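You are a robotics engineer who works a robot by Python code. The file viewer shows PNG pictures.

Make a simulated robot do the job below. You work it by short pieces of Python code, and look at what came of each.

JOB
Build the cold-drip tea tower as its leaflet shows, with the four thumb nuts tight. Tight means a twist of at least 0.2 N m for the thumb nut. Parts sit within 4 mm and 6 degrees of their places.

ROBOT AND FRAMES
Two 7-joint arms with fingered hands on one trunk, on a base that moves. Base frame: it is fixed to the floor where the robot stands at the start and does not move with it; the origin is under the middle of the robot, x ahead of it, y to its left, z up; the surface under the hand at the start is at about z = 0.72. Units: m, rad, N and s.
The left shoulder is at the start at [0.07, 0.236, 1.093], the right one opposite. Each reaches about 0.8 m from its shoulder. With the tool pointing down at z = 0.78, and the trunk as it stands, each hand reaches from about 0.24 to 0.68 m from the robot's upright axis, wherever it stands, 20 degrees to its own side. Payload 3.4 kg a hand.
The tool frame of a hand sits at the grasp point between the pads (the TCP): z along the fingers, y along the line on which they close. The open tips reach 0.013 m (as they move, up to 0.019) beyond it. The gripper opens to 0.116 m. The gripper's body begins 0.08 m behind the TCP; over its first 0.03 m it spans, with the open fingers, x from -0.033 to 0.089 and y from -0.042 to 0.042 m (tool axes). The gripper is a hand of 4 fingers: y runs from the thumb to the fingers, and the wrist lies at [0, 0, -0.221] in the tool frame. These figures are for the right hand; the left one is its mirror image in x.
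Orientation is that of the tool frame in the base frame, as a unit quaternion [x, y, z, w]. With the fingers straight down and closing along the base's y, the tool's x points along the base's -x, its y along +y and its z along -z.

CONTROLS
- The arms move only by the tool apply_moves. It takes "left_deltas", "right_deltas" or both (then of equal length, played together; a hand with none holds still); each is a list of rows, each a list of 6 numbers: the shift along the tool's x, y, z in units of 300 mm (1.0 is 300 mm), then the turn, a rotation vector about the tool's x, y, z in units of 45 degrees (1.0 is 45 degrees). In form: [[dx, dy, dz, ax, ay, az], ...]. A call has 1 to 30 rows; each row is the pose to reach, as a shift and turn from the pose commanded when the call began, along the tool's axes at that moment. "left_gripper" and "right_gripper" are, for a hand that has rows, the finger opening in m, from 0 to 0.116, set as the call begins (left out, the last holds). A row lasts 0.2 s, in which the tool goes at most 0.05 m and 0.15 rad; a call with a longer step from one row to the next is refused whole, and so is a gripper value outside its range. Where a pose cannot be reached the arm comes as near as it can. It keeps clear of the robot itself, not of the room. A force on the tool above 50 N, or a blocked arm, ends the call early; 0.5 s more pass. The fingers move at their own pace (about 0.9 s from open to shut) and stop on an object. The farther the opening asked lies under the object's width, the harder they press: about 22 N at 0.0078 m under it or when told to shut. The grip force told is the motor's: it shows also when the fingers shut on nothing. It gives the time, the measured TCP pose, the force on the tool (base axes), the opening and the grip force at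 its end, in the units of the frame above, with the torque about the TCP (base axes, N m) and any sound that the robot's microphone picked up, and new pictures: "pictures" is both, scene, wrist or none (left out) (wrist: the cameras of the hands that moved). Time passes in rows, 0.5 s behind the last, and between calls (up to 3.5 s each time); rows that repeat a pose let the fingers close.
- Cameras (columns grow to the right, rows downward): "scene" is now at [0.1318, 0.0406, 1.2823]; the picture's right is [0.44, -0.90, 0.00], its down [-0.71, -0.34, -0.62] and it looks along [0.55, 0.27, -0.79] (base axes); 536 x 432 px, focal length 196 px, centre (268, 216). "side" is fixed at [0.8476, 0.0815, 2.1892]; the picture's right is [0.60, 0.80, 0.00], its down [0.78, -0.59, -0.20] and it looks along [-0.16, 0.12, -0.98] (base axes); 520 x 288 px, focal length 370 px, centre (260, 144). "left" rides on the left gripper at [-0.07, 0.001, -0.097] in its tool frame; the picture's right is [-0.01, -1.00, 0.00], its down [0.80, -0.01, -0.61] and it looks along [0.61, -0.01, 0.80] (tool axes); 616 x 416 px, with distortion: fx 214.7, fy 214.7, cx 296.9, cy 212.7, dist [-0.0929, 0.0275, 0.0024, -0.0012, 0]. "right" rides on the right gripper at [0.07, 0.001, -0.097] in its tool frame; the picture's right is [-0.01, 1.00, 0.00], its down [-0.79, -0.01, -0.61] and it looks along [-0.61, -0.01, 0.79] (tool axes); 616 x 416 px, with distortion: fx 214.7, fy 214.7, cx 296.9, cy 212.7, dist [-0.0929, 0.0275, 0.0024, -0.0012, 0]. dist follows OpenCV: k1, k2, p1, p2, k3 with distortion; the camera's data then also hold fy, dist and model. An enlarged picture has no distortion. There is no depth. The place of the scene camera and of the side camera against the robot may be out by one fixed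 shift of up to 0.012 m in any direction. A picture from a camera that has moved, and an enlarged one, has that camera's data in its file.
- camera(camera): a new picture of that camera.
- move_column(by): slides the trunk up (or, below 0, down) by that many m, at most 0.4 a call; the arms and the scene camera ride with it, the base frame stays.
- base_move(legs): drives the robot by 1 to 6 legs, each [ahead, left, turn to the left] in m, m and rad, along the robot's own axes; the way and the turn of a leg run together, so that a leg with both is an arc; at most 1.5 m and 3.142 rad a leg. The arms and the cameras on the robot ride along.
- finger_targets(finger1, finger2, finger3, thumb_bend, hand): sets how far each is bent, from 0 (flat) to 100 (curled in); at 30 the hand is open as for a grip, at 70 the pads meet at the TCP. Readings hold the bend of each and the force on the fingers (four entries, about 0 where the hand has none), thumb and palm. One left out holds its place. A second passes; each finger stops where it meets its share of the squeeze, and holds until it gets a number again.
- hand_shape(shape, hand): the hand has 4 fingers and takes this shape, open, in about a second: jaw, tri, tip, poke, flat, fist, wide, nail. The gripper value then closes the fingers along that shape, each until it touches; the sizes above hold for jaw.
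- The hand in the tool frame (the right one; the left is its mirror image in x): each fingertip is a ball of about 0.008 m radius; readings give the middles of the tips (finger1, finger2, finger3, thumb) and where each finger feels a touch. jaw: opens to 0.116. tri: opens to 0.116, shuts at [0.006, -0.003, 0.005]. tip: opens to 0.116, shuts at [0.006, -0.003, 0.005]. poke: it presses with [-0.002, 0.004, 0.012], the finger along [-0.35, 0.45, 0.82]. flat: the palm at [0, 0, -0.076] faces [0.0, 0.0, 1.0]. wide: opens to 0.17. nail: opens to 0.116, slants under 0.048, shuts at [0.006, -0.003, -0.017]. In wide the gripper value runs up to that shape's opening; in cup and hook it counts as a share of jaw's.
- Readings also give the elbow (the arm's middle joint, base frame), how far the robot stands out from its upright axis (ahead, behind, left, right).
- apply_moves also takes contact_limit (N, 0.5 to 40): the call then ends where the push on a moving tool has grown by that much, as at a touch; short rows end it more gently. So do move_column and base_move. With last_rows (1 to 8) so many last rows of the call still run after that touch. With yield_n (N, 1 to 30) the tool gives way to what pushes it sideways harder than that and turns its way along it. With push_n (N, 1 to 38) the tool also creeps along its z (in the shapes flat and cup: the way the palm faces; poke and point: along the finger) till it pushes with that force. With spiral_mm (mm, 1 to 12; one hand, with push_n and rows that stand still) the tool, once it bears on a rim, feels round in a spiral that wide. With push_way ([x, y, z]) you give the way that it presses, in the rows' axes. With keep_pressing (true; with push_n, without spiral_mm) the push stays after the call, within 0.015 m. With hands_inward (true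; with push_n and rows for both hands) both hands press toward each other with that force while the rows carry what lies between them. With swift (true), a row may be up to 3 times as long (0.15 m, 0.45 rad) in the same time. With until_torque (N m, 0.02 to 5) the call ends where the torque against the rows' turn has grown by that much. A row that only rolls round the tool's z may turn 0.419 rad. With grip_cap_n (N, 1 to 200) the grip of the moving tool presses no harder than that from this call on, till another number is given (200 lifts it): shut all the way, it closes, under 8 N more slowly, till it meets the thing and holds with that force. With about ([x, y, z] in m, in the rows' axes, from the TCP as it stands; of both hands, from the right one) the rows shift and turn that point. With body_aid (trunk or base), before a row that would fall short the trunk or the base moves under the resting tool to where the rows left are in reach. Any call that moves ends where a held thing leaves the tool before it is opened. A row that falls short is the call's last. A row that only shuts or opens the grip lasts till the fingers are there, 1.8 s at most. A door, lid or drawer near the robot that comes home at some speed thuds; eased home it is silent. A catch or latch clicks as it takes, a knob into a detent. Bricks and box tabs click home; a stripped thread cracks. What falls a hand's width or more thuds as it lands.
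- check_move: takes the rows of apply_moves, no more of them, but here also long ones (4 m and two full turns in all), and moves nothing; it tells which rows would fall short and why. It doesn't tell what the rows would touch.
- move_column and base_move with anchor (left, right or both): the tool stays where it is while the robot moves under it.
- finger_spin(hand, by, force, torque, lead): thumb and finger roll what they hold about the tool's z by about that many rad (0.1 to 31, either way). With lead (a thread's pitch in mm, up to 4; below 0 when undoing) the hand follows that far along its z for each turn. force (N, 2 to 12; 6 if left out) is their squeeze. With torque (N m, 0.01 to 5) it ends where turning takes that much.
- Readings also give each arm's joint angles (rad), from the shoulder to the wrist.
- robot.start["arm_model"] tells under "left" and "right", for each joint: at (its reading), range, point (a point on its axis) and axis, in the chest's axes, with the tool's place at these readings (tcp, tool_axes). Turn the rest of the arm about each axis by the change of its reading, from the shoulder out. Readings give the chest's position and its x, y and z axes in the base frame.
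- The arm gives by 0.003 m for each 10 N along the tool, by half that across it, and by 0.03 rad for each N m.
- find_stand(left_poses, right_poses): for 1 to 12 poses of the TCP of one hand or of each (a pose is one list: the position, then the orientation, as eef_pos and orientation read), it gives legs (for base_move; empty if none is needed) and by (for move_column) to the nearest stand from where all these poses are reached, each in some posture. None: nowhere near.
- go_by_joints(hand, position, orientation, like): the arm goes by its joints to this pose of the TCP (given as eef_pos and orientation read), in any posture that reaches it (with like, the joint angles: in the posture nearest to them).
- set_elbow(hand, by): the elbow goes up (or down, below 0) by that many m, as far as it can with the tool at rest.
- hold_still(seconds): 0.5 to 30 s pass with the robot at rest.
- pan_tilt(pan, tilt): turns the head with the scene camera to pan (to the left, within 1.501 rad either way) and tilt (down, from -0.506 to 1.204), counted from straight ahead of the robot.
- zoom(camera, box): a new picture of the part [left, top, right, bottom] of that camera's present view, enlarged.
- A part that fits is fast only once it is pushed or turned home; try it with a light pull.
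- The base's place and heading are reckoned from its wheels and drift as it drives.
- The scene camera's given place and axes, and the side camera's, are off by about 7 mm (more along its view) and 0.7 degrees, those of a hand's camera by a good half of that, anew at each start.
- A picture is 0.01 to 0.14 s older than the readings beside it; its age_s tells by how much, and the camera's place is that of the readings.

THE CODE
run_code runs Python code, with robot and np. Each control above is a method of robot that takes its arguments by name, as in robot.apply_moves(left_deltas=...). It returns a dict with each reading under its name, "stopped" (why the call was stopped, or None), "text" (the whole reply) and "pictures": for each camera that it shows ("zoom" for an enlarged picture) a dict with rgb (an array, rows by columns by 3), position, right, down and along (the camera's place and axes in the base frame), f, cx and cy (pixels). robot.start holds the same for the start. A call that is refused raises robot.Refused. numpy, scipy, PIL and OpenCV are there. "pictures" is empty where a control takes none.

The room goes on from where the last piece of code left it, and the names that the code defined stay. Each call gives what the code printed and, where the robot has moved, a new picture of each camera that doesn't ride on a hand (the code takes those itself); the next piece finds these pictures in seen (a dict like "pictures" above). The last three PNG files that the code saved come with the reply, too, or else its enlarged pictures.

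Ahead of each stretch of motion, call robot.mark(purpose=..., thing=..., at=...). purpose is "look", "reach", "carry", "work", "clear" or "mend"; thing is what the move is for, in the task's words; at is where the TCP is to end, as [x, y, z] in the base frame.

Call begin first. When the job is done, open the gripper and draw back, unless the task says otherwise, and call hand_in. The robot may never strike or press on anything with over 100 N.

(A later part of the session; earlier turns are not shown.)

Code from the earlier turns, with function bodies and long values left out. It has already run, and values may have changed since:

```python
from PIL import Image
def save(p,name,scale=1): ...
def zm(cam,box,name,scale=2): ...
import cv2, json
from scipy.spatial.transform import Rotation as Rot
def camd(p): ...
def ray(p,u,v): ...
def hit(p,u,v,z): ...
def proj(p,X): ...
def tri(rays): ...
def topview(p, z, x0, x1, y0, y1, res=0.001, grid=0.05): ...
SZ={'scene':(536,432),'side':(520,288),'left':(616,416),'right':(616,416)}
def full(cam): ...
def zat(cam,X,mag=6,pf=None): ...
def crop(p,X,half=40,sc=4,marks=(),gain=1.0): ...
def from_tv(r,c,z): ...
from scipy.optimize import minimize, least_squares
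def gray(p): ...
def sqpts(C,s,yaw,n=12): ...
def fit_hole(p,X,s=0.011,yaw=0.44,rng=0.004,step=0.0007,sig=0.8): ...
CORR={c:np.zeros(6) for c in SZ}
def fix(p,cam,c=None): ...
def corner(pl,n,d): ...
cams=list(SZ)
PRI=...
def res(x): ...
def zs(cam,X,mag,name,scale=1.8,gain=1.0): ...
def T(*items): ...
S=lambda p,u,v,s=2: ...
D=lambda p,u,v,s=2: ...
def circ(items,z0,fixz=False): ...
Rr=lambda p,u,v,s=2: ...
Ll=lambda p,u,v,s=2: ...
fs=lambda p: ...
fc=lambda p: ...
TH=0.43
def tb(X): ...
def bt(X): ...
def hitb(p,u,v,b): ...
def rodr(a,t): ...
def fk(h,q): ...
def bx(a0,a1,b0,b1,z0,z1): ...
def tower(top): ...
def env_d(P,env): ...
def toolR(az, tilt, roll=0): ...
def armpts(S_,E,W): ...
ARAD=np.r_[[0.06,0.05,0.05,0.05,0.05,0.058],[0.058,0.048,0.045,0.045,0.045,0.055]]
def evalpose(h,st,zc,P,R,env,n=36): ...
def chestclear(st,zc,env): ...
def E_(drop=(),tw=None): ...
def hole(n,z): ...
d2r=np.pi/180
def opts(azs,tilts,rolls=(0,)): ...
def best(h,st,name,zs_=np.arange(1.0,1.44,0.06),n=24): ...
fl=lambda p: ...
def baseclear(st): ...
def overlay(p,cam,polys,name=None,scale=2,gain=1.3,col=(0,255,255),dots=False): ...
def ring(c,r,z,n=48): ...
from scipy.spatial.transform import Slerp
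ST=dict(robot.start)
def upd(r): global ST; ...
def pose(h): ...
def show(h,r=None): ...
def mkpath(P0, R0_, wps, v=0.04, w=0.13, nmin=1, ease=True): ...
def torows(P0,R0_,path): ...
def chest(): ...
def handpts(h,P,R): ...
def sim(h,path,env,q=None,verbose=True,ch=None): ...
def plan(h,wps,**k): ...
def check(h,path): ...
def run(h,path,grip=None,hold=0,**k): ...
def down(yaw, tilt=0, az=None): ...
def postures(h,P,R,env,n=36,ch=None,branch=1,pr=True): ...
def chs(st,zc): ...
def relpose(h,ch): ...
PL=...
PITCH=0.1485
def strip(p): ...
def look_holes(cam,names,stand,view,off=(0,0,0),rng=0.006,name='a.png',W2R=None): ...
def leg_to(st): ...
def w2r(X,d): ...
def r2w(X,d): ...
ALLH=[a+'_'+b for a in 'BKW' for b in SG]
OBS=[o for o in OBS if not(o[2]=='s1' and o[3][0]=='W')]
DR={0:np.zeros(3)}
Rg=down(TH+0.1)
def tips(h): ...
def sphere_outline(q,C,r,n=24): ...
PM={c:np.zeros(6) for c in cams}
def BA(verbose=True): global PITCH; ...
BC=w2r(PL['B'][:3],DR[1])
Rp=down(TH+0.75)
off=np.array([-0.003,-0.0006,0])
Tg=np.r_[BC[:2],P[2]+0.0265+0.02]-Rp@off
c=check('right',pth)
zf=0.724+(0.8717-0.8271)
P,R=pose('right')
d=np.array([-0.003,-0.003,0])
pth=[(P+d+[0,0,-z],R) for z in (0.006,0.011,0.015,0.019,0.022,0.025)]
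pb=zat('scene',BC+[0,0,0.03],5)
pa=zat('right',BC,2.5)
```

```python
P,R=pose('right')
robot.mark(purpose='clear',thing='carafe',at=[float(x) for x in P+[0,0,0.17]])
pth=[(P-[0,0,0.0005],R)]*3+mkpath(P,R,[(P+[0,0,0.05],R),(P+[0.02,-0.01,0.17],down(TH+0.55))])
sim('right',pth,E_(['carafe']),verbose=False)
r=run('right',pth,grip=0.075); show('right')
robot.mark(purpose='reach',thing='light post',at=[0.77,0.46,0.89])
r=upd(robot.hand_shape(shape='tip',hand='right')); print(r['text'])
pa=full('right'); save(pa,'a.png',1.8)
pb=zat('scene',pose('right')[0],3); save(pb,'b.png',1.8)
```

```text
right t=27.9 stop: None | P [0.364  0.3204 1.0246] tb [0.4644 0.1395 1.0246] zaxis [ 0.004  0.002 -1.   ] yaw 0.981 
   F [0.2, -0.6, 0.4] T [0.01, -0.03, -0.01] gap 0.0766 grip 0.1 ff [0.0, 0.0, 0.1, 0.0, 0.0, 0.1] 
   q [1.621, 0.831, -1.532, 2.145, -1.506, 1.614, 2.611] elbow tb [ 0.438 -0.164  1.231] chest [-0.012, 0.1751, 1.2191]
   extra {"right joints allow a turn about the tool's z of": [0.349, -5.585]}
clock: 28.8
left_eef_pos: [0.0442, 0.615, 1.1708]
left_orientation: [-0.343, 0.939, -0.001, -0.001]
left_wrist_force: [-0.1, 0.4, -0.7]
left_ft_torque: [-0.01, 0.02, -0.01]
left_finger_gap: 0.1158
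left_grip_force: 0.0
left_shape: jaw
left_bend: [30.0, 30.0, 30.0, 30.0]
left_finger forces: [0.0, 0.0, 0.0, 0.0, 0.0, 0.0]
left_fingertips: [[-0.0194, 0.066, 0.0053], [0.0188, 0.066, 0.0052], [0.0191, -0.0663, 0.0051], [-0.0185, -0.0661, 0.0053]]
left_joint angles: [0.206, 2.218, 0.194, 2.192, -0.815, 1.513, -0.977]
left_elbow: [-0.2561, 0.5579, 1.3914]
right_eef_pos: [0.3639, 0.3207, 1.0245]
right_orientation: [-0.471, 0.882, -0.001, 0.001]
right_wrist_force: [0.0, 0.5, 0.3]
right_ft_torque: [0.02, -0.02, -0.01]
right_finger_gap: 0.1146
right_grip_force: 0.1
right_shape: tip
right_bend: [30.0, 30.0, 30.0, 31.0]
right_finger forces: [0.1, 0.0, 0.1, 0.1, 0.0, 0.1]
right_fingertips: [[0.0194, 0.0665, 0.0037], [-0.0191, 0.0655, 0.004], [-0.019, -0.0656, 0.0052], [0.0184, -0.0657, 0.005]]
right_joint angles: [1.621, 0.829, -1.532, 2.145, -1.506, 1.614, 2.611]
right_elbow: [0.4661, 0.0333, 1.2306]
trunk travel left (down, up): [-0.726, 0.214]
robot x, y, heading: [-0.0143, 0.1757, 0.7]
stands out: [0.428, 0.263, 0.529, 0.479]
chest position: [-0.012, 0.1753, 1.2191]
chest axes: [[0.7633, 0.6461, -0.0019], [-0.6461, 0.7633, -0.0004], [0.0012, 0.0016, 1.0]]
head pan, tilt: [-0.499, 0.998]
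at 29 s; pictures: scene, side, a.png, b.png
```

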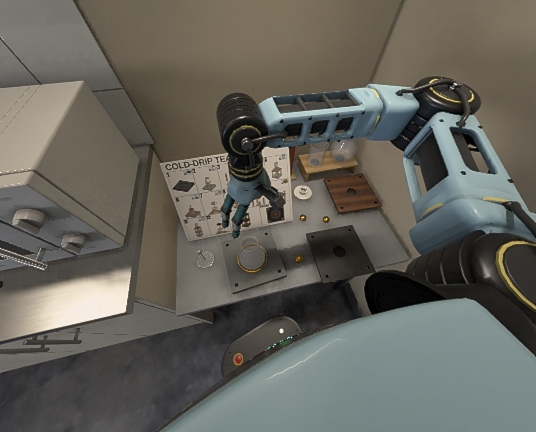

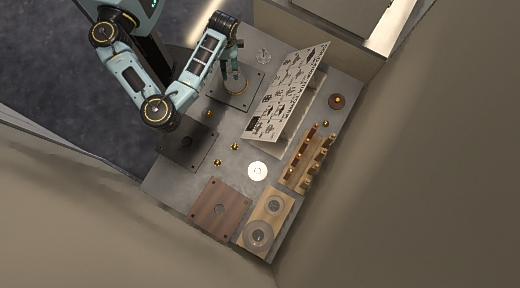

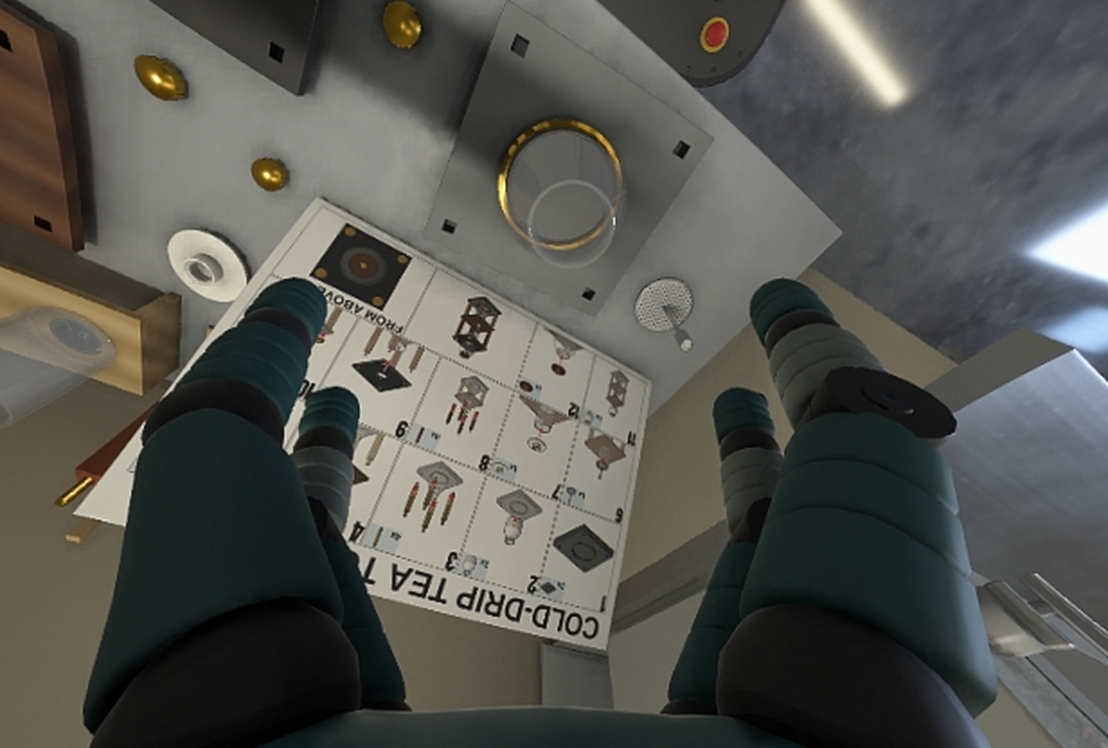

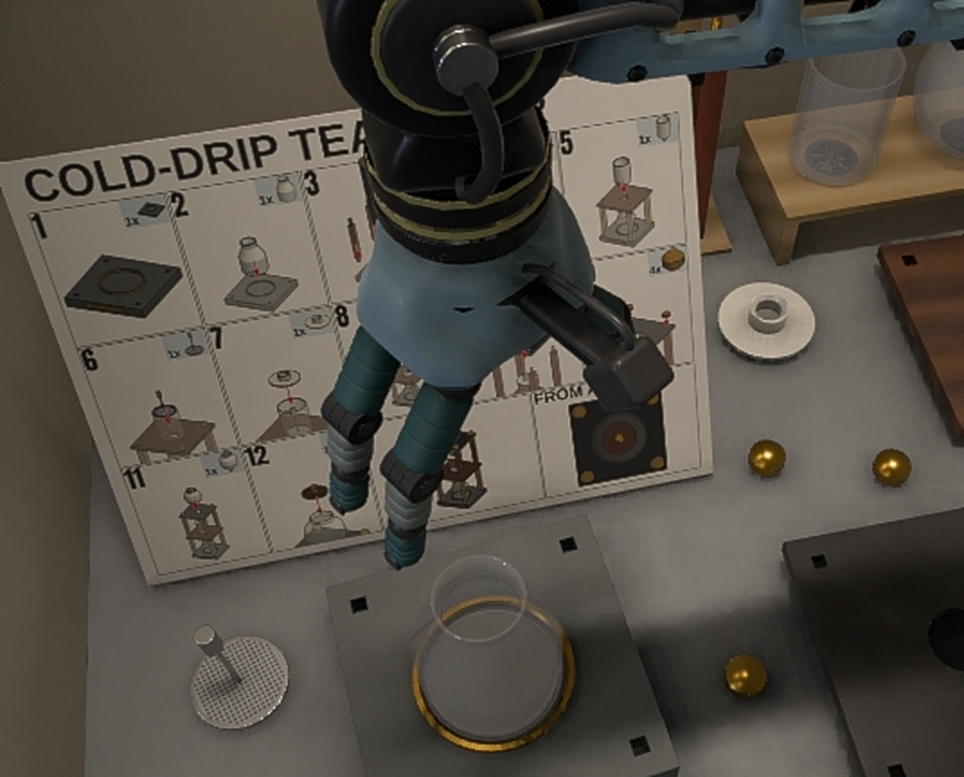

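```python
look_holes('right',ALLH,1,'r4',rng=0.004,name='b.png',W2R=DR[1]); BA(False); print(PL,DR)
d0=np.array([0.001,0.0005,-0.0035])
LP=[np.array(x)+d0 for x in [(0.7727,0.4639,0.944),(0.7972,0.4078,0.944),(0.8213,0.3513,0.944),(0.845,0.2946,0.944)]]
DP=[np.array(x)+d0 for x in [(0.7095,0.4375,0.946),(0.7336,0.3805,0.946),(0.7573,0.3245,0.946),(0.7813,0.2678,0.946)]]
RY=0.4036; TL=20*d2r
def cyc(P,R,post,hn,k,ztop,zput):
    Rg=down(RY,TL); G=np.r_[post[:2],0.893]; u=np.array([np.cos(RY),np.sin(RY),0])
    Rp=down(PL['B'][3]+k*np.pi/2,TL); H=corner(PL['B'],hn,0.15); H[2]=zput
    mid=lambda A,B,t:Slerp([0,1],Rot.from_matrix([A,B]))(t).as_matrix()
    Rm=down((RY+PL['B'][3]+k*np.pi/2)/2,TL)
    a=mkpath(P,R,[(np.r_[(P[:2]+G[:2])/2,max(P[2],1.08)],mid(R,Rg,.5)),(G+[0,0,0.13]-u*0.02,Rg),(G,Rg)])
    b=mkpath(G,Rg,[(G+[0,0,0.06],Rg),(G+[0,0,0.22]-u*0.03,Rg),(np.r_[(G-u*0.17)[:2],ztop],down(RY+0.2*k,TL)),(np.r_[(G[:2]*.25+H[:2]*.75),ztop],down(RY+k*1.2,TL)),(np.r_[H[:2],min(ztop,zput+0.15)],Rp),(H,Rp)])
    c=mkpath(H,Rp,[(H+[0,0,0.1],Rp)])
    return a+b+c,(H+[0,0,0.1],Rp)
def simq(h,path,env,q,ch):
    o,Rb=ch; out=[]
    for p,R in path:
        pc_,Rc=Rb.T@(p-o),Rb.T@R
        for it in range(30):
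            P,Rq,S_,E,W,J=fkc(h,q); e=np.r_[pc_-P,Rot.from_matrix(Rc@Rq.T).as_rotvec()]
            if np.abs(e).max()<2e-4: break
            dq=J.T@np.linalg.solve(J@J.T+1e-5*np.eye(6),e); dq*=min(1,0.05/np.abs(dq).max()); q=q+dq
        A=armpts(S_,E,W)[0]; d=(env_d(tb(A@Rb.T+o),env)-ARAD[:,None]).min()
        ds=(sdbox(A[3:],[0.005,0,-0.045],[0.13,0.165,0.125])-ARAD[3:]).min()
        out.append(np.r_[q,d,ds,np.abs(e).max(),np.linalg.norm(W-S_)])
    return np.array(out)
def summ(O):
    m=np.minimum(O[:,:7]-RNG[:,0],RNG[:,1]-O[:,:7]).min(0); return 'jm %s clr %.3f self %.3f err %.3f reach %.3f'%(m.round(2),O[:,7].min(),O[:,8].min(),O[:,9].max(),O[:,10].max())
for s1,zc in [((0.12,0.04,0.58),1.22),((0.13,0.02,0.55),1.22),((0.11,0.02,0.7),1.24)]:
    ch=chs(s1,zc); P,R=relpose('right',ch); q=np.array(ST['right_joint angles']); print(s1,zc,chestclear(s1,zc,E_(['carafe'],1.15)),baseclear(s1))
    for i,hn,k in [(0,'fl',1),(1,'bl',1),(2,'fr',2),(3,'br',1)]:
        pth,(P,R)=cyc(P,R,LP[i],hn,k,1.17,0.90); O=simq('right',pth,E_(['carafe'],0.94),q,ch); q=O[-1,:7]; print(' ',hn,len(pth),summ(O),q.round(2))
```

```text
right B_fl [-0.0001 -0.0006  0.    ] s 0.0109 yaw 0.505 score 0.98 True
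right B_fr [-0.     -0.0009  0.    ] s 0.0109 yaw 0.507 score 0.95 True
right B_bl [ 0.0003 -0.0006  0.    ] s 0.0110 yaw 0.489 score 0.97 True
right B_br [ 0.0004 -0.0009  0.    ] s 0.0111 yaw 0.501 score 0.95 True
right K_bl [ 0.0005 -0.0015  0.    ] s 0.0095 yaw 0.395 score 0.98 True
right W_bl [ 0.0007 -0.0017  0.    ] s 0.0112 yaw 0.369 score 0.97 True
{'B': array([0.3468, 0.3374, 0.7482, 0.5136]), 'K': array([0.4324, 0.0356, 0.7482, 0.4079]), 'W': array([ 0.7281, -0.0153,  0.7482,  0.3844])} {0: array([0., 0., 0.]), 1: array([-0.0006, -0.0047, -0.0068])}
(0.12, 0.04, 0.58) 1.22 0.09962757212627378 0.11312570590385607
  fl 46 jm [1.1  0.85 0.73 0.19 0.71 0.27 0.33] clr 0.074 self 0.090 err 0.000 reach 0.572 [ 1.59  0.53 -1.63  2.32 -1.83  1.27  2.33]
  bl 50 jm [1.06 1.   0.86 0.18 0.99 0.26 0.38] clr 0.075 self 0.100 err 0.000 reach 0.550 [ 1.54  0.74 -1.57  1.99 -1.67  1.21  1.76]
  fr 58 jm [1.06 1.12 0.79 0.09 1.05 0.29 0.6 ] clr 0.056 self 0.122 err 0.000 reach 0.534 [ 1.54  0.98 -1.59  2.42 -1.29  1.43  0.34]
  br 59 jm [ 1.05  1.06  0.78  0.13  0.98 -0.06 -1.76] clr 0.045 self 0.134 err 0.000 reach 0.524 [ 1.58  1.34 -1.62  2.36 -1.58  1.19 -4.77]
(0.13, 0.02, 0.55) 1.22 0.09696037495729176 0.11847672236420331
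  fl 46 jm [1.1  0.7  0.73 0.29 0.74 0.28 0.3 ] clr 0.074 self 0.087 err 0.000 reach 0.578 [ 1.59  0.41 -1.62  2.23 -1.83  1.27  2.33]
  bl 50 jm [1.07 0.87 0.87 0.26 1.   0.27 0.33] clr 0.075 self 0.103 err 0.000 reach 0.553 [ 1.53  0.61 -1.57  1.91 -1.68  1.22  1.78]
  fr 58 jm [1.08 1.06 0.83 0.16 1.03 0.29 0.55] clr 0.046 self 0.124 err 0.000 reach 0.535 [ 1.5   0.83 -1.55  2.35 -1.31  1.45  0.39]
  br 59 jm [ 1.09  1.15  0.85  0.19  0.97 -0.07 -1.69] clr 0.032 self 0.139 err 0.000 reach 0.522 [ 1.52  1.2  -1.56  2.33 -1.62  1.21 -4.69]
(0.11, 0.02, 0.7) 1.24 0.11137604111121333 0.13703566544254006
  fl 47 jm [1.12 1.   0.7  0.17 0.64 0.28 0.3 ] clr 0.074 self 0.103 err 0.000 reach 0.568 [ 1.55  0.64 -1.67  2.34 -1.91  1.25  2.37]
  bl 50 jm [1.07 1.1  0.82 0.15 0.96 0.27 0.36] clr 0.075 self 0.111 err 0.000 reach 0.547 [ 1.53  0.86 -1.63  2.02 -1.71  1.16  1.79]
  fr 58 jm [1.03 0.96 0.68 0.06 1.05 0.3  0.56] clr 0.053 self 0.122 err 0.000 reach 0.531 [ 1.58  1.09 -1.71  2.44 -1.34  1.35  0.35]
  br 59 jm [ 0.97  0.9   0.6   0.1   0.94  0.01 -1.75] clr 0.043 self 0.135 err 0.000 reach 0.522 [ 1.67  1.47 -1.8   2.39 -1.65  1.13 -4.75]
at 29 s; pictures: b.png
```

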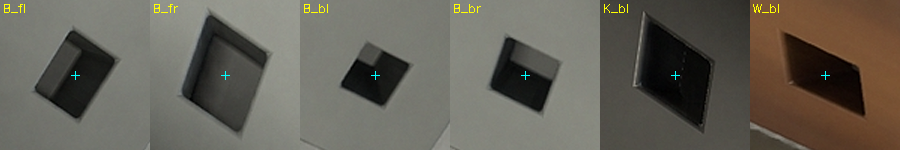

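```python
S1=(0.125,0.04,0.6); leg=leg_to(S1); print(leg)
robot.mark(purpose='reach',thing='light post',at=[0.774,0.464,0.893])
r=upd(robot.base_move(legs=[leg])); show('right'); print(ST['robot x, y, heading'],bt([S1[0],S1[1],0]),S1[2]+TH)
DR[2]=DR[1].copy()
look_holes('right',ALLH,2,'r5',rng=0.008,name='a.png',W2R=DR[2]);
look_holes('scene',ALLH,2,'s2',rng=0.008,name='b.png',W2R=DR[2]);
look_holes('left',ALLH[:4],2,'l3',rng=0.008,name='c.png',W2R=DR[2]);
```

```text
[0.005792535048748831, -0.141894198132946, 0.33000000000000007]
right t=30.7 stop: None | P [0.4074 0.347  1.0242] tb [0.515  0.1456 1.0242] zaxis [ 0.  0. -1.] yaw 1.304 
   F [-0.9, 0.4, 0.4] T [0.02, 0.03, -0.02] gap 0.1155 grip 0.1 ff [0.1, 0.0, 0.0, 0.1, 0.1, 0.0] 
   q [1.621, 0.829, -1.532, 2.145, -1.504, 1.614, 2.611] elbow tb [ 0.587 -0.151  1.231] chest [0.0979, 0.09, 1.2206]
[0.0981, 0.0886, 1.028] [0.0969 0.0885 0.    ] 1.03
right B_fl [-0.0013  0.0001  0.    ] s 0.0108 yaw 0.520 score 0.98 True
right B_bl [-0.0015 -0.      0.    ] s 0.0108 yaw 0.499 score 0.97 True
right B_br [-0.0015  0.0006  0.    ] s 0.0104 yaw 0.491 score 0.95 True
scene B_fl [-0.0016  0.0027  0.    ] s 0.0111 yaw 0.519 score 0.97 True
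scene B_fr [-0.0017  0.003   0.    ] s 0.0112 yaw 0.519 score 0.97 True
scene B_bl [-0.0016  0.0026  0.    ] s 0.0111 yaw 0.519 score 0.97 True
scene B_br [-0.0017  0.0029  0.    ] s 0.0106 yaw 0.515 score 1.00 True
scene K_fl [-0.0017  0.0031  0.    ] s 0.0105 yaw 0.394 score 0.92 True
scene K_fr [-0.0076 -0.0078  0.    ] s 0.0120 yaw 0.383 score 0.00 False
scene K_bl [-0.0017  0.003   0.    ] s 0.0092 yaw 0.379 score 1.00 True
scene K_br [-0.0017  0.0032  0.    ] s 0.0091 yaw 0.415 score 1.00 True
scene W_fl [-0.0018  0.0033  0.    ] s 0.0110 yaw 0.390 score 1.00 True
scene W_fr [-0.0019  0.0035  0.    ] s 0.0111 yaw 0.392 score 0.99 True
scene W_bl [-0.002   0.0031  0.    ] s 0.0107 yaw 0.371 score 1.00 True
scene W_br [-0.0011  0.0038  0.    ] s 0.0101 yaw 0.232 score 0.97 True
left B_fl [-0.0014  0.0007  0.    ] s 0.0107 yaw 0.516 score 1.00 True
left B_fr [-0.0014  0.0008  0.    ] s 0.0106 yaw 0.518 score 1.00 True
left B_bl [-0.0013  0.0006  0.    ] s 0.0107 yaw 0.511 score 0.99 True
left B_br [-0.0014  0.0008  0.    ] s 0.0107 yaw 0.513 score 0.96 True
at 31 s; pictures: scene, side, a.png, b.png, c.png
```

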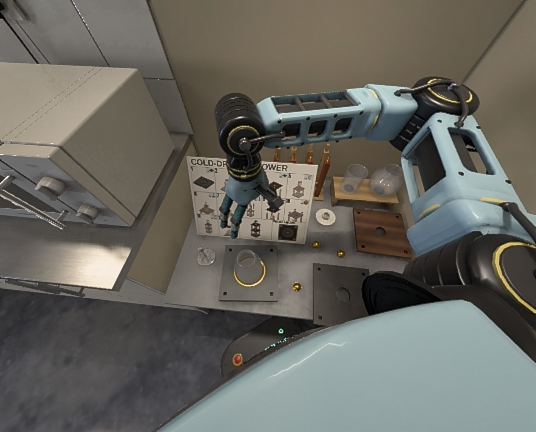

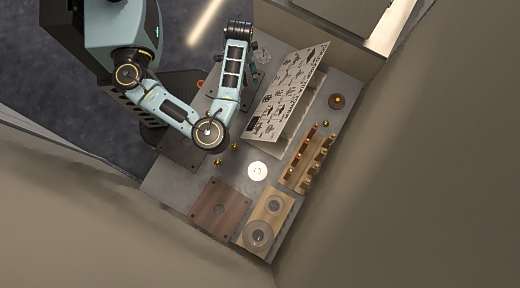

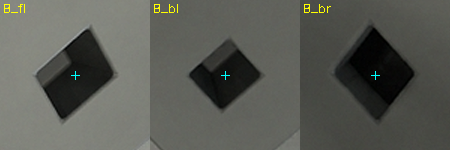

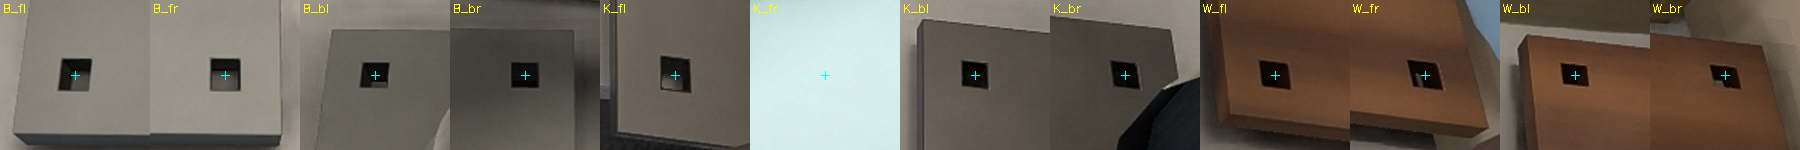

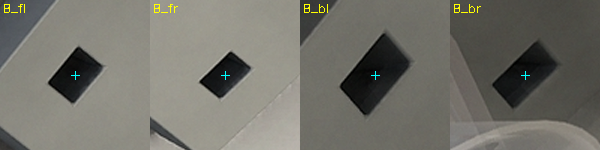

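```python
SH=np.zeros(3)
def fix(p,cam,c=None,sh=None):
    c=CORR[cam] if c is None else c; sh=SH if sh is None else sh
    R=np.stack([p['right'],p['down'],p['along']],1).astype(float)
    U_,_,Vt=np.linalg.svd(R);R=U_@Vt
    q=dict(p); q['position']=np.array(p['position'])+R@c[:3]+(sh if cam=='scene' else 0)
    R2=R@Rot.from_rotvec(c[3:]).as_matrix()
    q['right'],q['down'],q['along']=R2[:,0],R2[:,1],R2[:,2]
    return q
def BA(verbose=True):
    global PITCH,SH
    stands=sorted({o[1] for o in OBS}-{0}); views=sorted({(o[0],o[2]) for o in OBS if o[0]!='side'})
    n0=24+12+3; n1=n0+3*len(stands)
    def res(x):
        C={c:x[6*i:6*i+6] for i,c in enumerate(cams)}; P_={k:x[24+4*i:28+4*i] for i,k in enumerate('BKW')}; sh=x[36:39]
        dr={0:np.zeros(3),**{s:x[n0+3*i:n0+3*i+3] for i,s in enumerate(stands)}}
        V={v:x[n1+6*i:n1+6*i+6] for i,v in enumerate(views)}
        cache={}; r=[]
        for cam,s,view,n,p,uv in OBS:
            if (cam,view) not in cache: cache[cam,view]=fix(p,cam,C[cam]+V.get((cam,view),0),sh)
            q=dict(cache[cam,view]); q['f'],q['cx'],q['cy']=p['f'],p['cx'],p['cy']
            X=corner(P_[n[0]],n[2:],0.15)
            if cam!='side': X=w2r(X,dr[s])
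            r+=list((proj(q,X)-uv)/(0.7 if cam in('left','right') else 0.4))
        for c in cams: r+=list((C[c]-PM[c])/PRI[c])
        for s in stands: r+=list(dr[s]/[.01,.01,.02])
        for v in views: r+=list(V[v]/[.0007,.0007,.0007,.0015,.0015,.0015])
        r+=list(sh/0.007)
        return np.array(r)
    x0=np.r_[np.concatenate([CORR[c] for c in cams]),np.concatenate([PL[k] for k in 'BKW']),SH,np.concatenate([DR.get(s,np.zeros(3)) for s in stands]),np.zeros(6*len(views))]
    r=least_squares(res,x0,x_scale=0.01,loss='soft_l1',max_nfev=15); x=r.x; sd=np.sqrt(np.diag(np.linalg.inv(r.jac.T@r.jac)))
    for i,c in enumerate(cams): CORR[c]=x[6*i:6*i+6]
    for i,k in enumerate('BKW'): PL[k]=x[24+4*i:28+4*i]
    PITCH=0.15; SH=x[36:39]
    for i,s in enumerate(stands): DR[s]=x[n0+3*i:n0+3*i+3]
    if verbose:
        for i,c in enumerate(cams): print(c,CORR[c],sd[6*i:6*i+6])
        print(PL,sd[24:28],SH); print(DR); print('rms',np.sqrt(np.mean(r.fun[:2*len(OBS)]**2)))
BA()
def sidefix(p,s):
    # side camera expressed in the robot's present (drifted) frame
    q=fix(p,'side'); d=DR[s]; q['position']=w2r(q['position'],d)
    for k in('right','down','along'): q[k]=Rz(d[2])@q[k]
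    return q
STAND=2
def FX(p,cam): return sidefix(p,STAND) if cam=='side' else fix(p,cam)
def T(*items):
    X,e=tri([ray(FX(p,cam),u/s,v/s) for p,cam,s,u,v in items]); return X,np.round(e,4)
def circ(items,z0,fixz=False):
    pts=[(FX(p,cam),u/s,v/s) for p,cam,s,L in items for u,v in L]
    H=np.array([hit(p,u,v,z0) for p,u,v in pts]); c=H.mean(0)
    def f(q):
        z=z0 if fixz else q[3]
        return [np.linalg.norm(hit(p,u,v,z)[:2]-q[:2])-q[2] for p,u,v in pts]
    r=least_squares(f,[c[0],c[1],np.linalg.norm(H-c,axis=1).mean(),z0],x_scale=0.01)
    return r.x,np.abs(r.fun).max().round(4)
def overlay(p,cam,polys,name=None,scale=2,gain=1.3,col=(0,255,255),dots=False):
    q=FX(p,cam); im=cv2.resize(np.clip(np.asarray(p['rgb'])*gain,0,255).astype(np.uint8),None,fx=scale,fy=scale,interpolation=cv2.INTER_CUBIC)
    for P in polys:
        uv=proj(q,np.atleast_2d(P))*scale-0.5
        if dots or len(uv)==1:
            for u,v in uv: cv2.circle(im,(int(u*8),int(v*8)),10,col,-1,cv2.LINE_AA,3)
        else: cv2.polylines(im,[(uv*8).astype(np.int32)],False,col,1,cv2.LINE_AA,3)
    if name: Image.fromarray(im).save(name)
    return im
def zat(cam,X,mag=6,pf=None):
    pf=pf or FX(full(cam),cam)
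    u,v=proj(pf,X); W,H=SZ[cam]
    w,h=W/mag/2,H/mag/2
    u=min(max(u,w),W-w); v=min(max(v,h),H-h)
    return robot.zoom(camera=cam,box=[float(u-w),float(v-h),float(u+w),float(v+h)])['pictures']['zoom']
pa=zs('scene',[0.80,0.36,0.90],6,'a.png',2,gain=1.4)
pb=zs('side',[0.79,0.37,0.93],4.5,'b.png',2,gain=1.3)
```

```text
scene [-0.0028 -0.0087 -0.0081 -0.0055  0.0044  0.0067] [0.0039 0.0051 0.0062 0.0014 0.0015 0.0017]
side [ 0.0039  0.0003 -0.0123  0.0016  0.0013 -0.0076] [0.0053 0.0039 0.002  0.0025 0.0035 0.0021]
left [-0.0021  0.001  -0.0026 -0.0003  0.0014  0.0082] [0.0009 0.0017 0.0016 0.0016 0.0015 0.0017]
right [-0.0012 -0.0014  0.0108 -0.0018  0.0006 -0.0066] [0.0004 0.001  0.0018 0.0014 0.0015 0.0015]
{'B': array([0.3475, 0.3374, 0.7478, 0.5138]), 'K': array([0.4332, 0.0356, 0.7479, 0.4082]), 'W': array([ 0.7289, -0.0153,  0.7478,  0.3848])} [0.0011 0.0008 0.0018 0.002 ] [0.0067 0.0041 0.0042]
{0: array([0., 0., 0.]), 1: array([-0.001 , -0.0043, -0.0071]), 2: array([-0.0021, -0.0033, -0.0061])}
rms 0.39798352945536586
at 31 s; pictures: a.png, b.png
```

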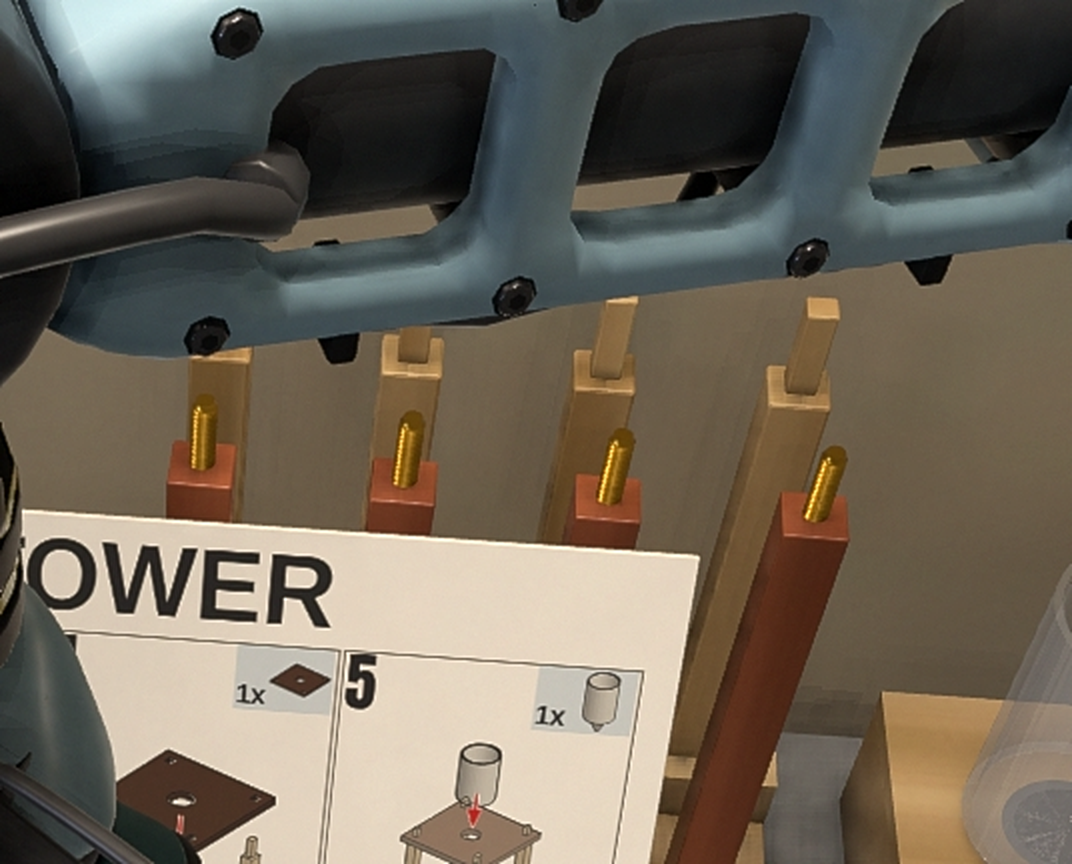

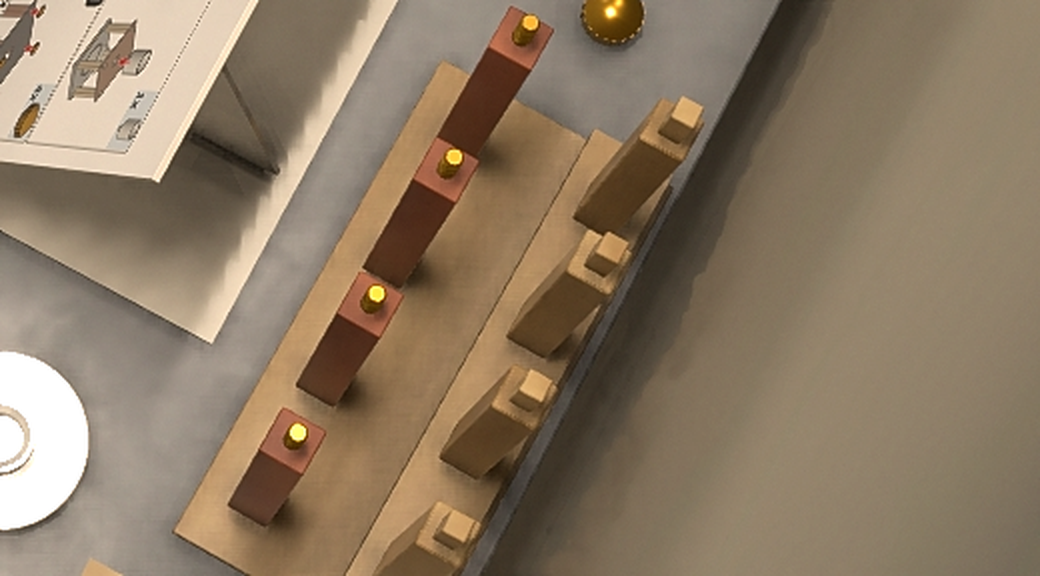

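```python
S=lambda p,u,v,s=2:(p,'scene',s,u,v); D=lambda p,u,v,s=2:(p,'side',s,u,v)
print('L4',T(S(pa,823,308),D(pb,460,525)))
for i,(a,b) in enumerate([((204,402),(531,22)),((412,418),(454,158)),((623,437),(377,293)),((835,455),(298,432))]):
    X,e=T(S(pa,*a),D(pb,*b)); DP[i]=X; print('D',i,X,e)
zl=T(S(pa,823,308),D(pb,460,525))[0][2]
for i,b in enumerate([(688,110),(613,246),(537,385),(460,525)]):
    LP[i]=hit(FX(pb,'side'),b[0]/2,b[1]/2,zl); print('L',i,LP[i])
print('shoulder',T(S(pa,829,404),D(pb,420,539)), 'rack yaw',np.arctan2(*(LP[3]-LP[0])[:2]*[1,-1]),np.arctan2(*(DP[3]-DP[0])[:2]*[1,-1]))
RY=0.397
u=np.array([np.cos(RY),np.sin(RY),0]); Rg=down(RY,TL)
G=np.r_[LP[0][:2],0.89]
P,R=pose('right')
pre=G+[0,0,0.085]-u*0.012
pth=plan('right',[(np.r_[(P[:2]+G[:2])/2,1.07],down(0.85,TL/2)),(pre+[0,0,0.04]-u*0.03,Rg),(pre,Rg)])
sim('right',pth,E_(['carafe'])); c=check('right',pth); print(len(pth),c)
if 'every row' in c:
    robot.mark(purpose='reach',thing='light post 1',at=[float(x) for x in G])
    r=run('right',pth,grip=0.042); show('right'); print(ST['right_fingertips'],ST['right_bend'])
    pa=zat('right',G,1.6); save(pa,'a.png',2)
    pb=zs('scene',G+[0,0,0.08],5,'b.png',2,1.3)
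```

```text
L4 (array([0.8478, 0.2917, 0.942 ]), array([0.0002, 0.0002]))
D 0 [0.7113 0.4361 0.9448] [0.0001 0.0001]
D 1 [0.7355 0.3786 0.9449] [0.0003 0.0003]
D 2 [0.7591 0.3216 0.9448] [0.0001 0.0001]
D 3 [0.783  0.2645 0.9446] [0. 0.]
L 0 [0.7753 0.4635 0.942 ]
L 1 [0.7994 0.4062 0.942 ]
L 2 [0.8238 0.3489 0.942 ]
L 3 [0.8478 0.2919 0.942 ]
shoulder (array([0.8427, 0.2804, 0.9137]), array([0.0006, 0.0006])) rack yaw 0.40003915158357345 0.3957640104514427
0 [ 1.64  0.86 -1.52  2.11 -1.5   1.63  2.59] E [ 0.59 -0.16  1.23] arm 0.210 rightwall5 hand 0.203 leaflet4 err 0.000 self 0.141
2 [ 1.68  0.93 -1.5   1.96 -1.53  1.65  2.54] E [ 0.58 -0.18  1.24] arm 0.191 rightwall5 hand 0.175 leaflet4 err 0.000 self 0.147
4 [ 1.69  0.95 -1.51  1.77 -1.6   1.62  2.51] E [ 0.58 -0.18  1.24] arm 0.185 rightwall5 hand 0.153 leaflet4 err 0.000 self 0.148
6 [ 1.67  0.91 -1.54  1.55 -1.71  1.56  2.53] E [ 0.58 -0.17  1.24] arm 0.185 backwall11 hand 0.136 leaflet3 err 0.000 self 0.145
8 [ 1.62  0.83 -1.58  1.29 -1.82  1.44  2.58] E [ 0.59 -0.15  1.23] arm 0.133 backwall11 hand 0.094 leaflet5 err 0.000 self 0.139
10 [ 1.54  0.71 -1.6   1.   -1.85  1.31  2.54] E [ 0.59 -0.12  1.21] arm 0.092 backwall11 hand 0.061 leaflet5 err 0.000 self 0.128
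11 [ 1.52  0.68 -1.6   0.94 -1.85  1.28  2.51] E [ 0.59 -0.11  1.21] arm 0.085 backwall11 hand 0.055 leaflet5 err 0.000 self 0.126
MIN arm 0.085 hand 0.055 jointmargin 0.36
12 every row is in reach
right t=34.2 stop: None | P [0.7646 0.4595 0.9769] tb [0.8865 0.0989 0.9769] zaxis [ 0.321  0.131 -0.938] yaw 0.397 
   F [0.3, -0.2, 0.1] T [-0.05, 0.02, 0.02] gap 0.0412 grip 0.0 ff [0.1, 0.0, 0.0, 0.0, 0.1, 0.0] 
   q [1.501, 0.688, -1.559, 0.96, -1.885, 1.299, 2.52] elbow tb [ 0.591 -0.114  1.205] chest [0.0978, 0.0909, 1.2202]
   extra {"right joints allow a turn about the tool's z of": [0.524, -5.411]}
[[0.0185, 0.0286, 0.0049], [-0.0184, 0.0291, 0.0048], [-0.0188, -0.0289, 0.0057], [0.0185, -0.0291, 0.005]] [55.0, 56.0, 56.0, 56.0]
at 34 s; pictures: scene, side, a.png, b.png
```

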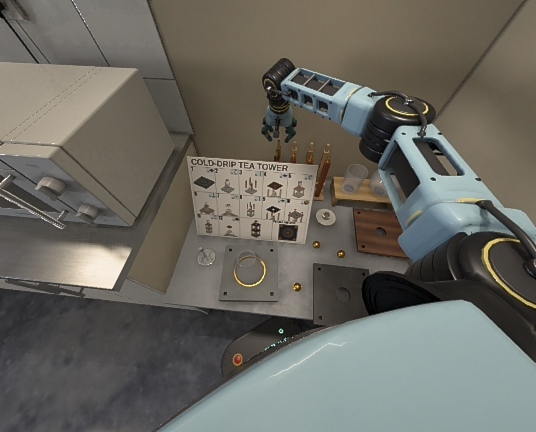

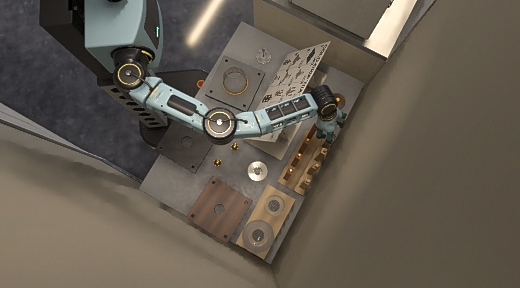

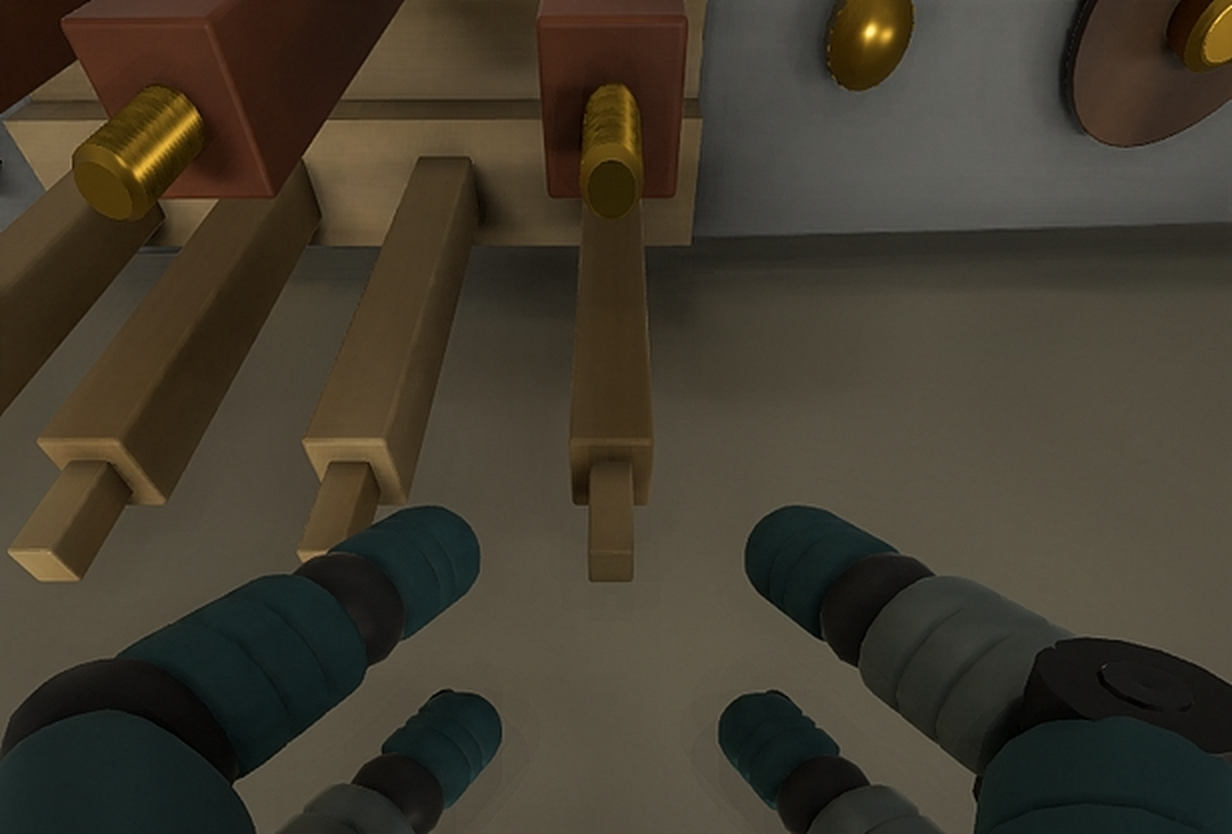

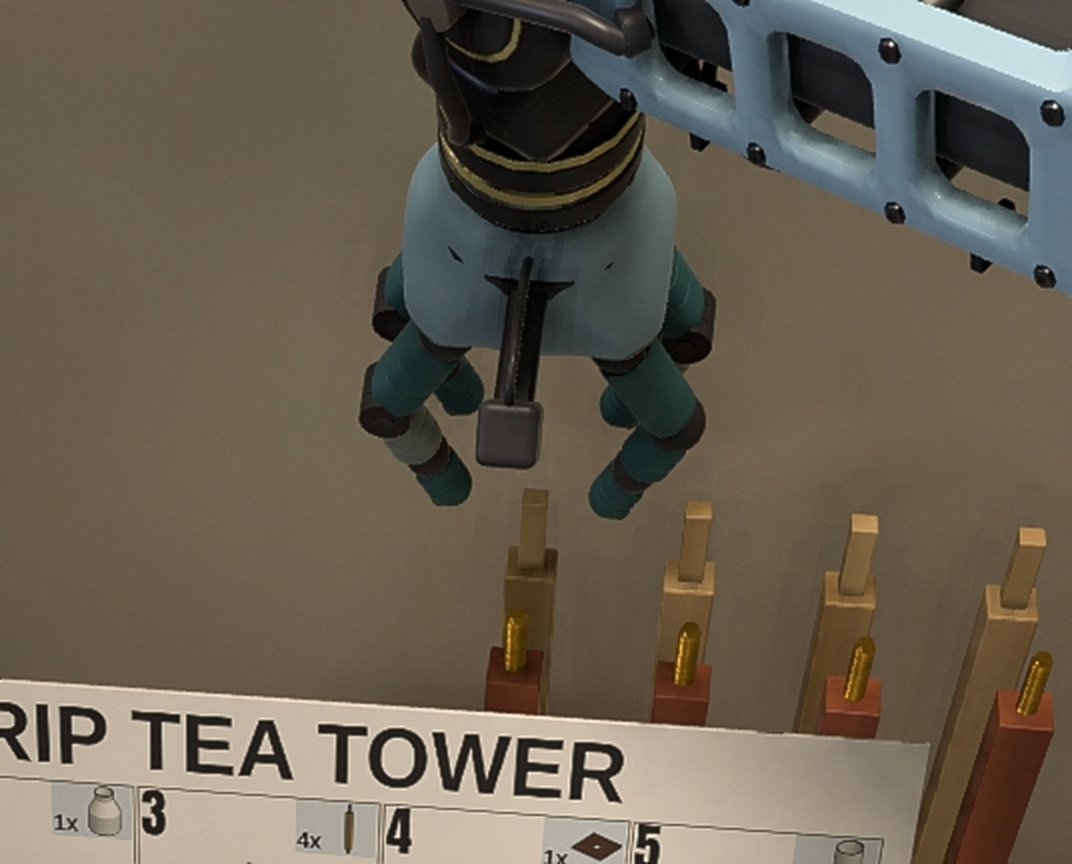

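```python
Rr=lambda p,u,v,s=2:(p,'right',s,u,v)
print('L1 top',T(Rr(pa,611.5,566),S(pb,535,497)),LP[0])
print('L2 shoulder front corners',T(Rr(pa,303,438),S(pb,714,591)),T(Rr(pa,390,438),S(pb,664,589)))
print('L1 shoulder front corners',T(Rr(pa,570,438),S(pb,557,576)),T(Rr(pa,654,438),S(pb,505,574)))
print('L3 top',T(Rr(pa,46,565),S(pb,864,524)),LP[2])
print('D1 top',T(Rr(pa,611,187),S(pb,516,618)),DP[0])
q=FX(pa,'right')
print('L2 foot',tri([ray(q,420/2,157/2),(T(Rr(pa,303,438),S(pb,714,591))[0],np.array([0,0,1.]))]))
print('tenon w',np.linalg.norm(hit(q,589/2,551/2,0.942)-hit(q,634/2,551/2,0.942)))
print('stud d',np.linalg.norm(hit(q,581/2,180/2,0.943)-hit(q,642/2,180/2,0.943)))
P,R=pose('right'); qs=FX(pb,'scene')
def hitplane(q,u,v,P0,n):
    o,d=ray(q,u,v); return o+d*((P0-o)@n)/(d@n)
for uv in [(360,400),(706,425),(385,408),(682,427),(471,485),(588,497),(427,455),(645,468)]: print(uv,R.T@(hitplane(qs,uv[0]/2,uv[1]/2,P+R[:,0]*0.019,R[:,0])-P))
```

```text
L1 top (array([0.7708, 0.4606, 0.946 ]), array([0.0005, 0.0005])) [0.7753 0.4635 0.942 ]
L2 shoulder front corners (array([0.7932, 0.3933, 0.913 ]), array([0.0015, 0.0015])) (array([0.7867, 0.4114, 0.9115]), array([0.0014, 0.0014]))
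L1 shoulder front corners (array([0.7646, 0.4474, 0.9194]), array([0.0014, 0.0014])) (array([0.7568, 0.4647, 0.9194]), array([0.0004, 0.0004]))
L3 top (array([0.8233, 0.3487, 0.9413]), array([0.0005, 0.0005])) [0.8238 0.3489 0.942 ]
D1 top (array([0.711 , 0.4358, 0.9435]), array([0., 0.])) [0.7113 0.4361 0.9448]
L2 foot (array([0.7933, 0.3936, 0.7471]), [0.00035824932991710307, 0.0003582493299171848])
tenon w 0.009446059895074393
stud d 0.007484488688494994
(360, 400) [ 0.019   0.0572 -0.0392]
(706, 425) [ 0.019  -0.0602 -0.0396]
(385, 408) [ 0.019   0.0489 -0.0359]
(682, 427) [ 0.019  -0.0523 -0.0375]
(471, 485) [0.019  0.0203 0.0049]
(588, 497) [ 0.019  -0.0221  0.0067]
(427, 455) [ 0.019   0.0355 -0.0111]
(645, 468) [ 0.019  -0.0414 -0.0131]
at 34 s; pictures: none, as the robot has not moved
```

```python
q=FX(pa,'right'); L1=hit(q,611.5/2,566/2,0.9415); print(L1, hit(q,612/2,438/2,0.9125)+u*0.0093)
TL=16*d2r; GP=np.array([-0.019,0,0.005]); ZG=0.9015
Rg=down(RY,TL); w=np.array([-np.sin(RY),np.cos(RY),0])
G=np.r_[((L1+LP[0])/2)[:2],ZG]; Tg=G-Rg@GP
pth=plan('right',[(Tg+[0,0,0.045]+w*0.001,Rg),(Tg+w*0.0005,Rg)],v=0.02)
sim('right',pth,E_(['carafe'])); c=check('right',pth); print(len(pth),c)
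robot.mark(purpose='reach',thing='light post 1',at=[float(x) for x in Tg])
r=run('right',pth,grip=0.031); show('right'); print(Tg,ST['right_fingertips'])
pa=zat('right',G,1.6); overlay(pa,'right',[sphere_outline(FX(pa,'right'),c_,0.008) for c_ in tips('right')]+[G],'a.png',dots=True)
pb=zs('scene',G+[0,0,0.03],6,'b.png',2,1.3)
```

```text
[0.7748 0.4628 0.9415] [0.7733 0.4623 0.9125]
0 [ 1.48  0.68 -1.56  0.93 -1.87  1.29  2.51] E [ 0.59 -0.11  1.2 ] arm 0.084 backwall11 hand 0.050 leaflet5 err 0.000 self 0.125
1 [ 1.46  0.66 -1.55  0.89 -1.84  1.29  2.48] E [ 0.59 -0.1   1.19] arm 0.081 backwall11 hand 0.040 leaflet5 err 0.000 self 0.123
2 [ 1.43  0.64 -1.55  0.85 -1.83  1.27  2.46] E [ 0.59 -0.1   1.19] arm 0.078 backwall11 hand 0.031 leaflet5 err 0.000 self 0.121
3 [ 1.4   0.62 -1.56  0.82 -1.83  1.23  2.46] E [ 0.59 -0.09  1.18] arm 0.078 backwall11 hand 0.025 leaflet5 err 0.000 self 0.120
4 [ 1.38  0.61 -1.56  0.8  -1.83  1.21  2.45] E [ 0.59 -0.09  1.17] arm 0.078 backwall11 hand 0.024 dark4 err 0.000 self 0.118
5 [ 1.37  0.6  -1.56  0.79 -1.83  1.2   2.45] E [ 0.59 -0.09  1.17] arm 0.078 backwall11 hand 0.018 dark4 err 0.000 self 0.117
5 [ 1.37  0.6  -1.56  0.79 -1.83  1.2   2.45] E [ 0.59 -0.09  1.17] arm 0.078 backwall11 hand 0.018 dark4 err 0.000 self 0.117
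MIN arm 0.078 hand 0.018 jointmargin 0.50
6 every row is in reach
right t=35.9 stop: None | P [0.7563 0.4555 0.9016] tb [0.8773 0.0988 0.9016] zaxis [ 0.249  0.109 -0.962] yaw 0.398 
   F [-0.8, -0.9, -0.1] T [0.03, -0.04, -0.02] gap 0.0303 grip 0.0 ff [0.0, 0.1, 0.1, 0.0, 0.0, 0.0] 
   q [1.37, 0.607, -1.55, 0.801, -1.84, 1.203, 2.457] elbow tb [ 0.586 -0.09   1.174] chest [0.0977, 0.091, 1.2202]
   extra {"right joints allow a turn about the tool's z of": [0.524, -5.411]}
[0.7569 0.4556 0.9011] [[0.0193, 0.0239, 0.0045], [-0.0191, 0.0236, 0.0038], [-0.019, -0.0242, 0.0045], [0.0184, -0.023, 0.005]]
at 36 s; pictures: scene, side, a.png, b.png
```

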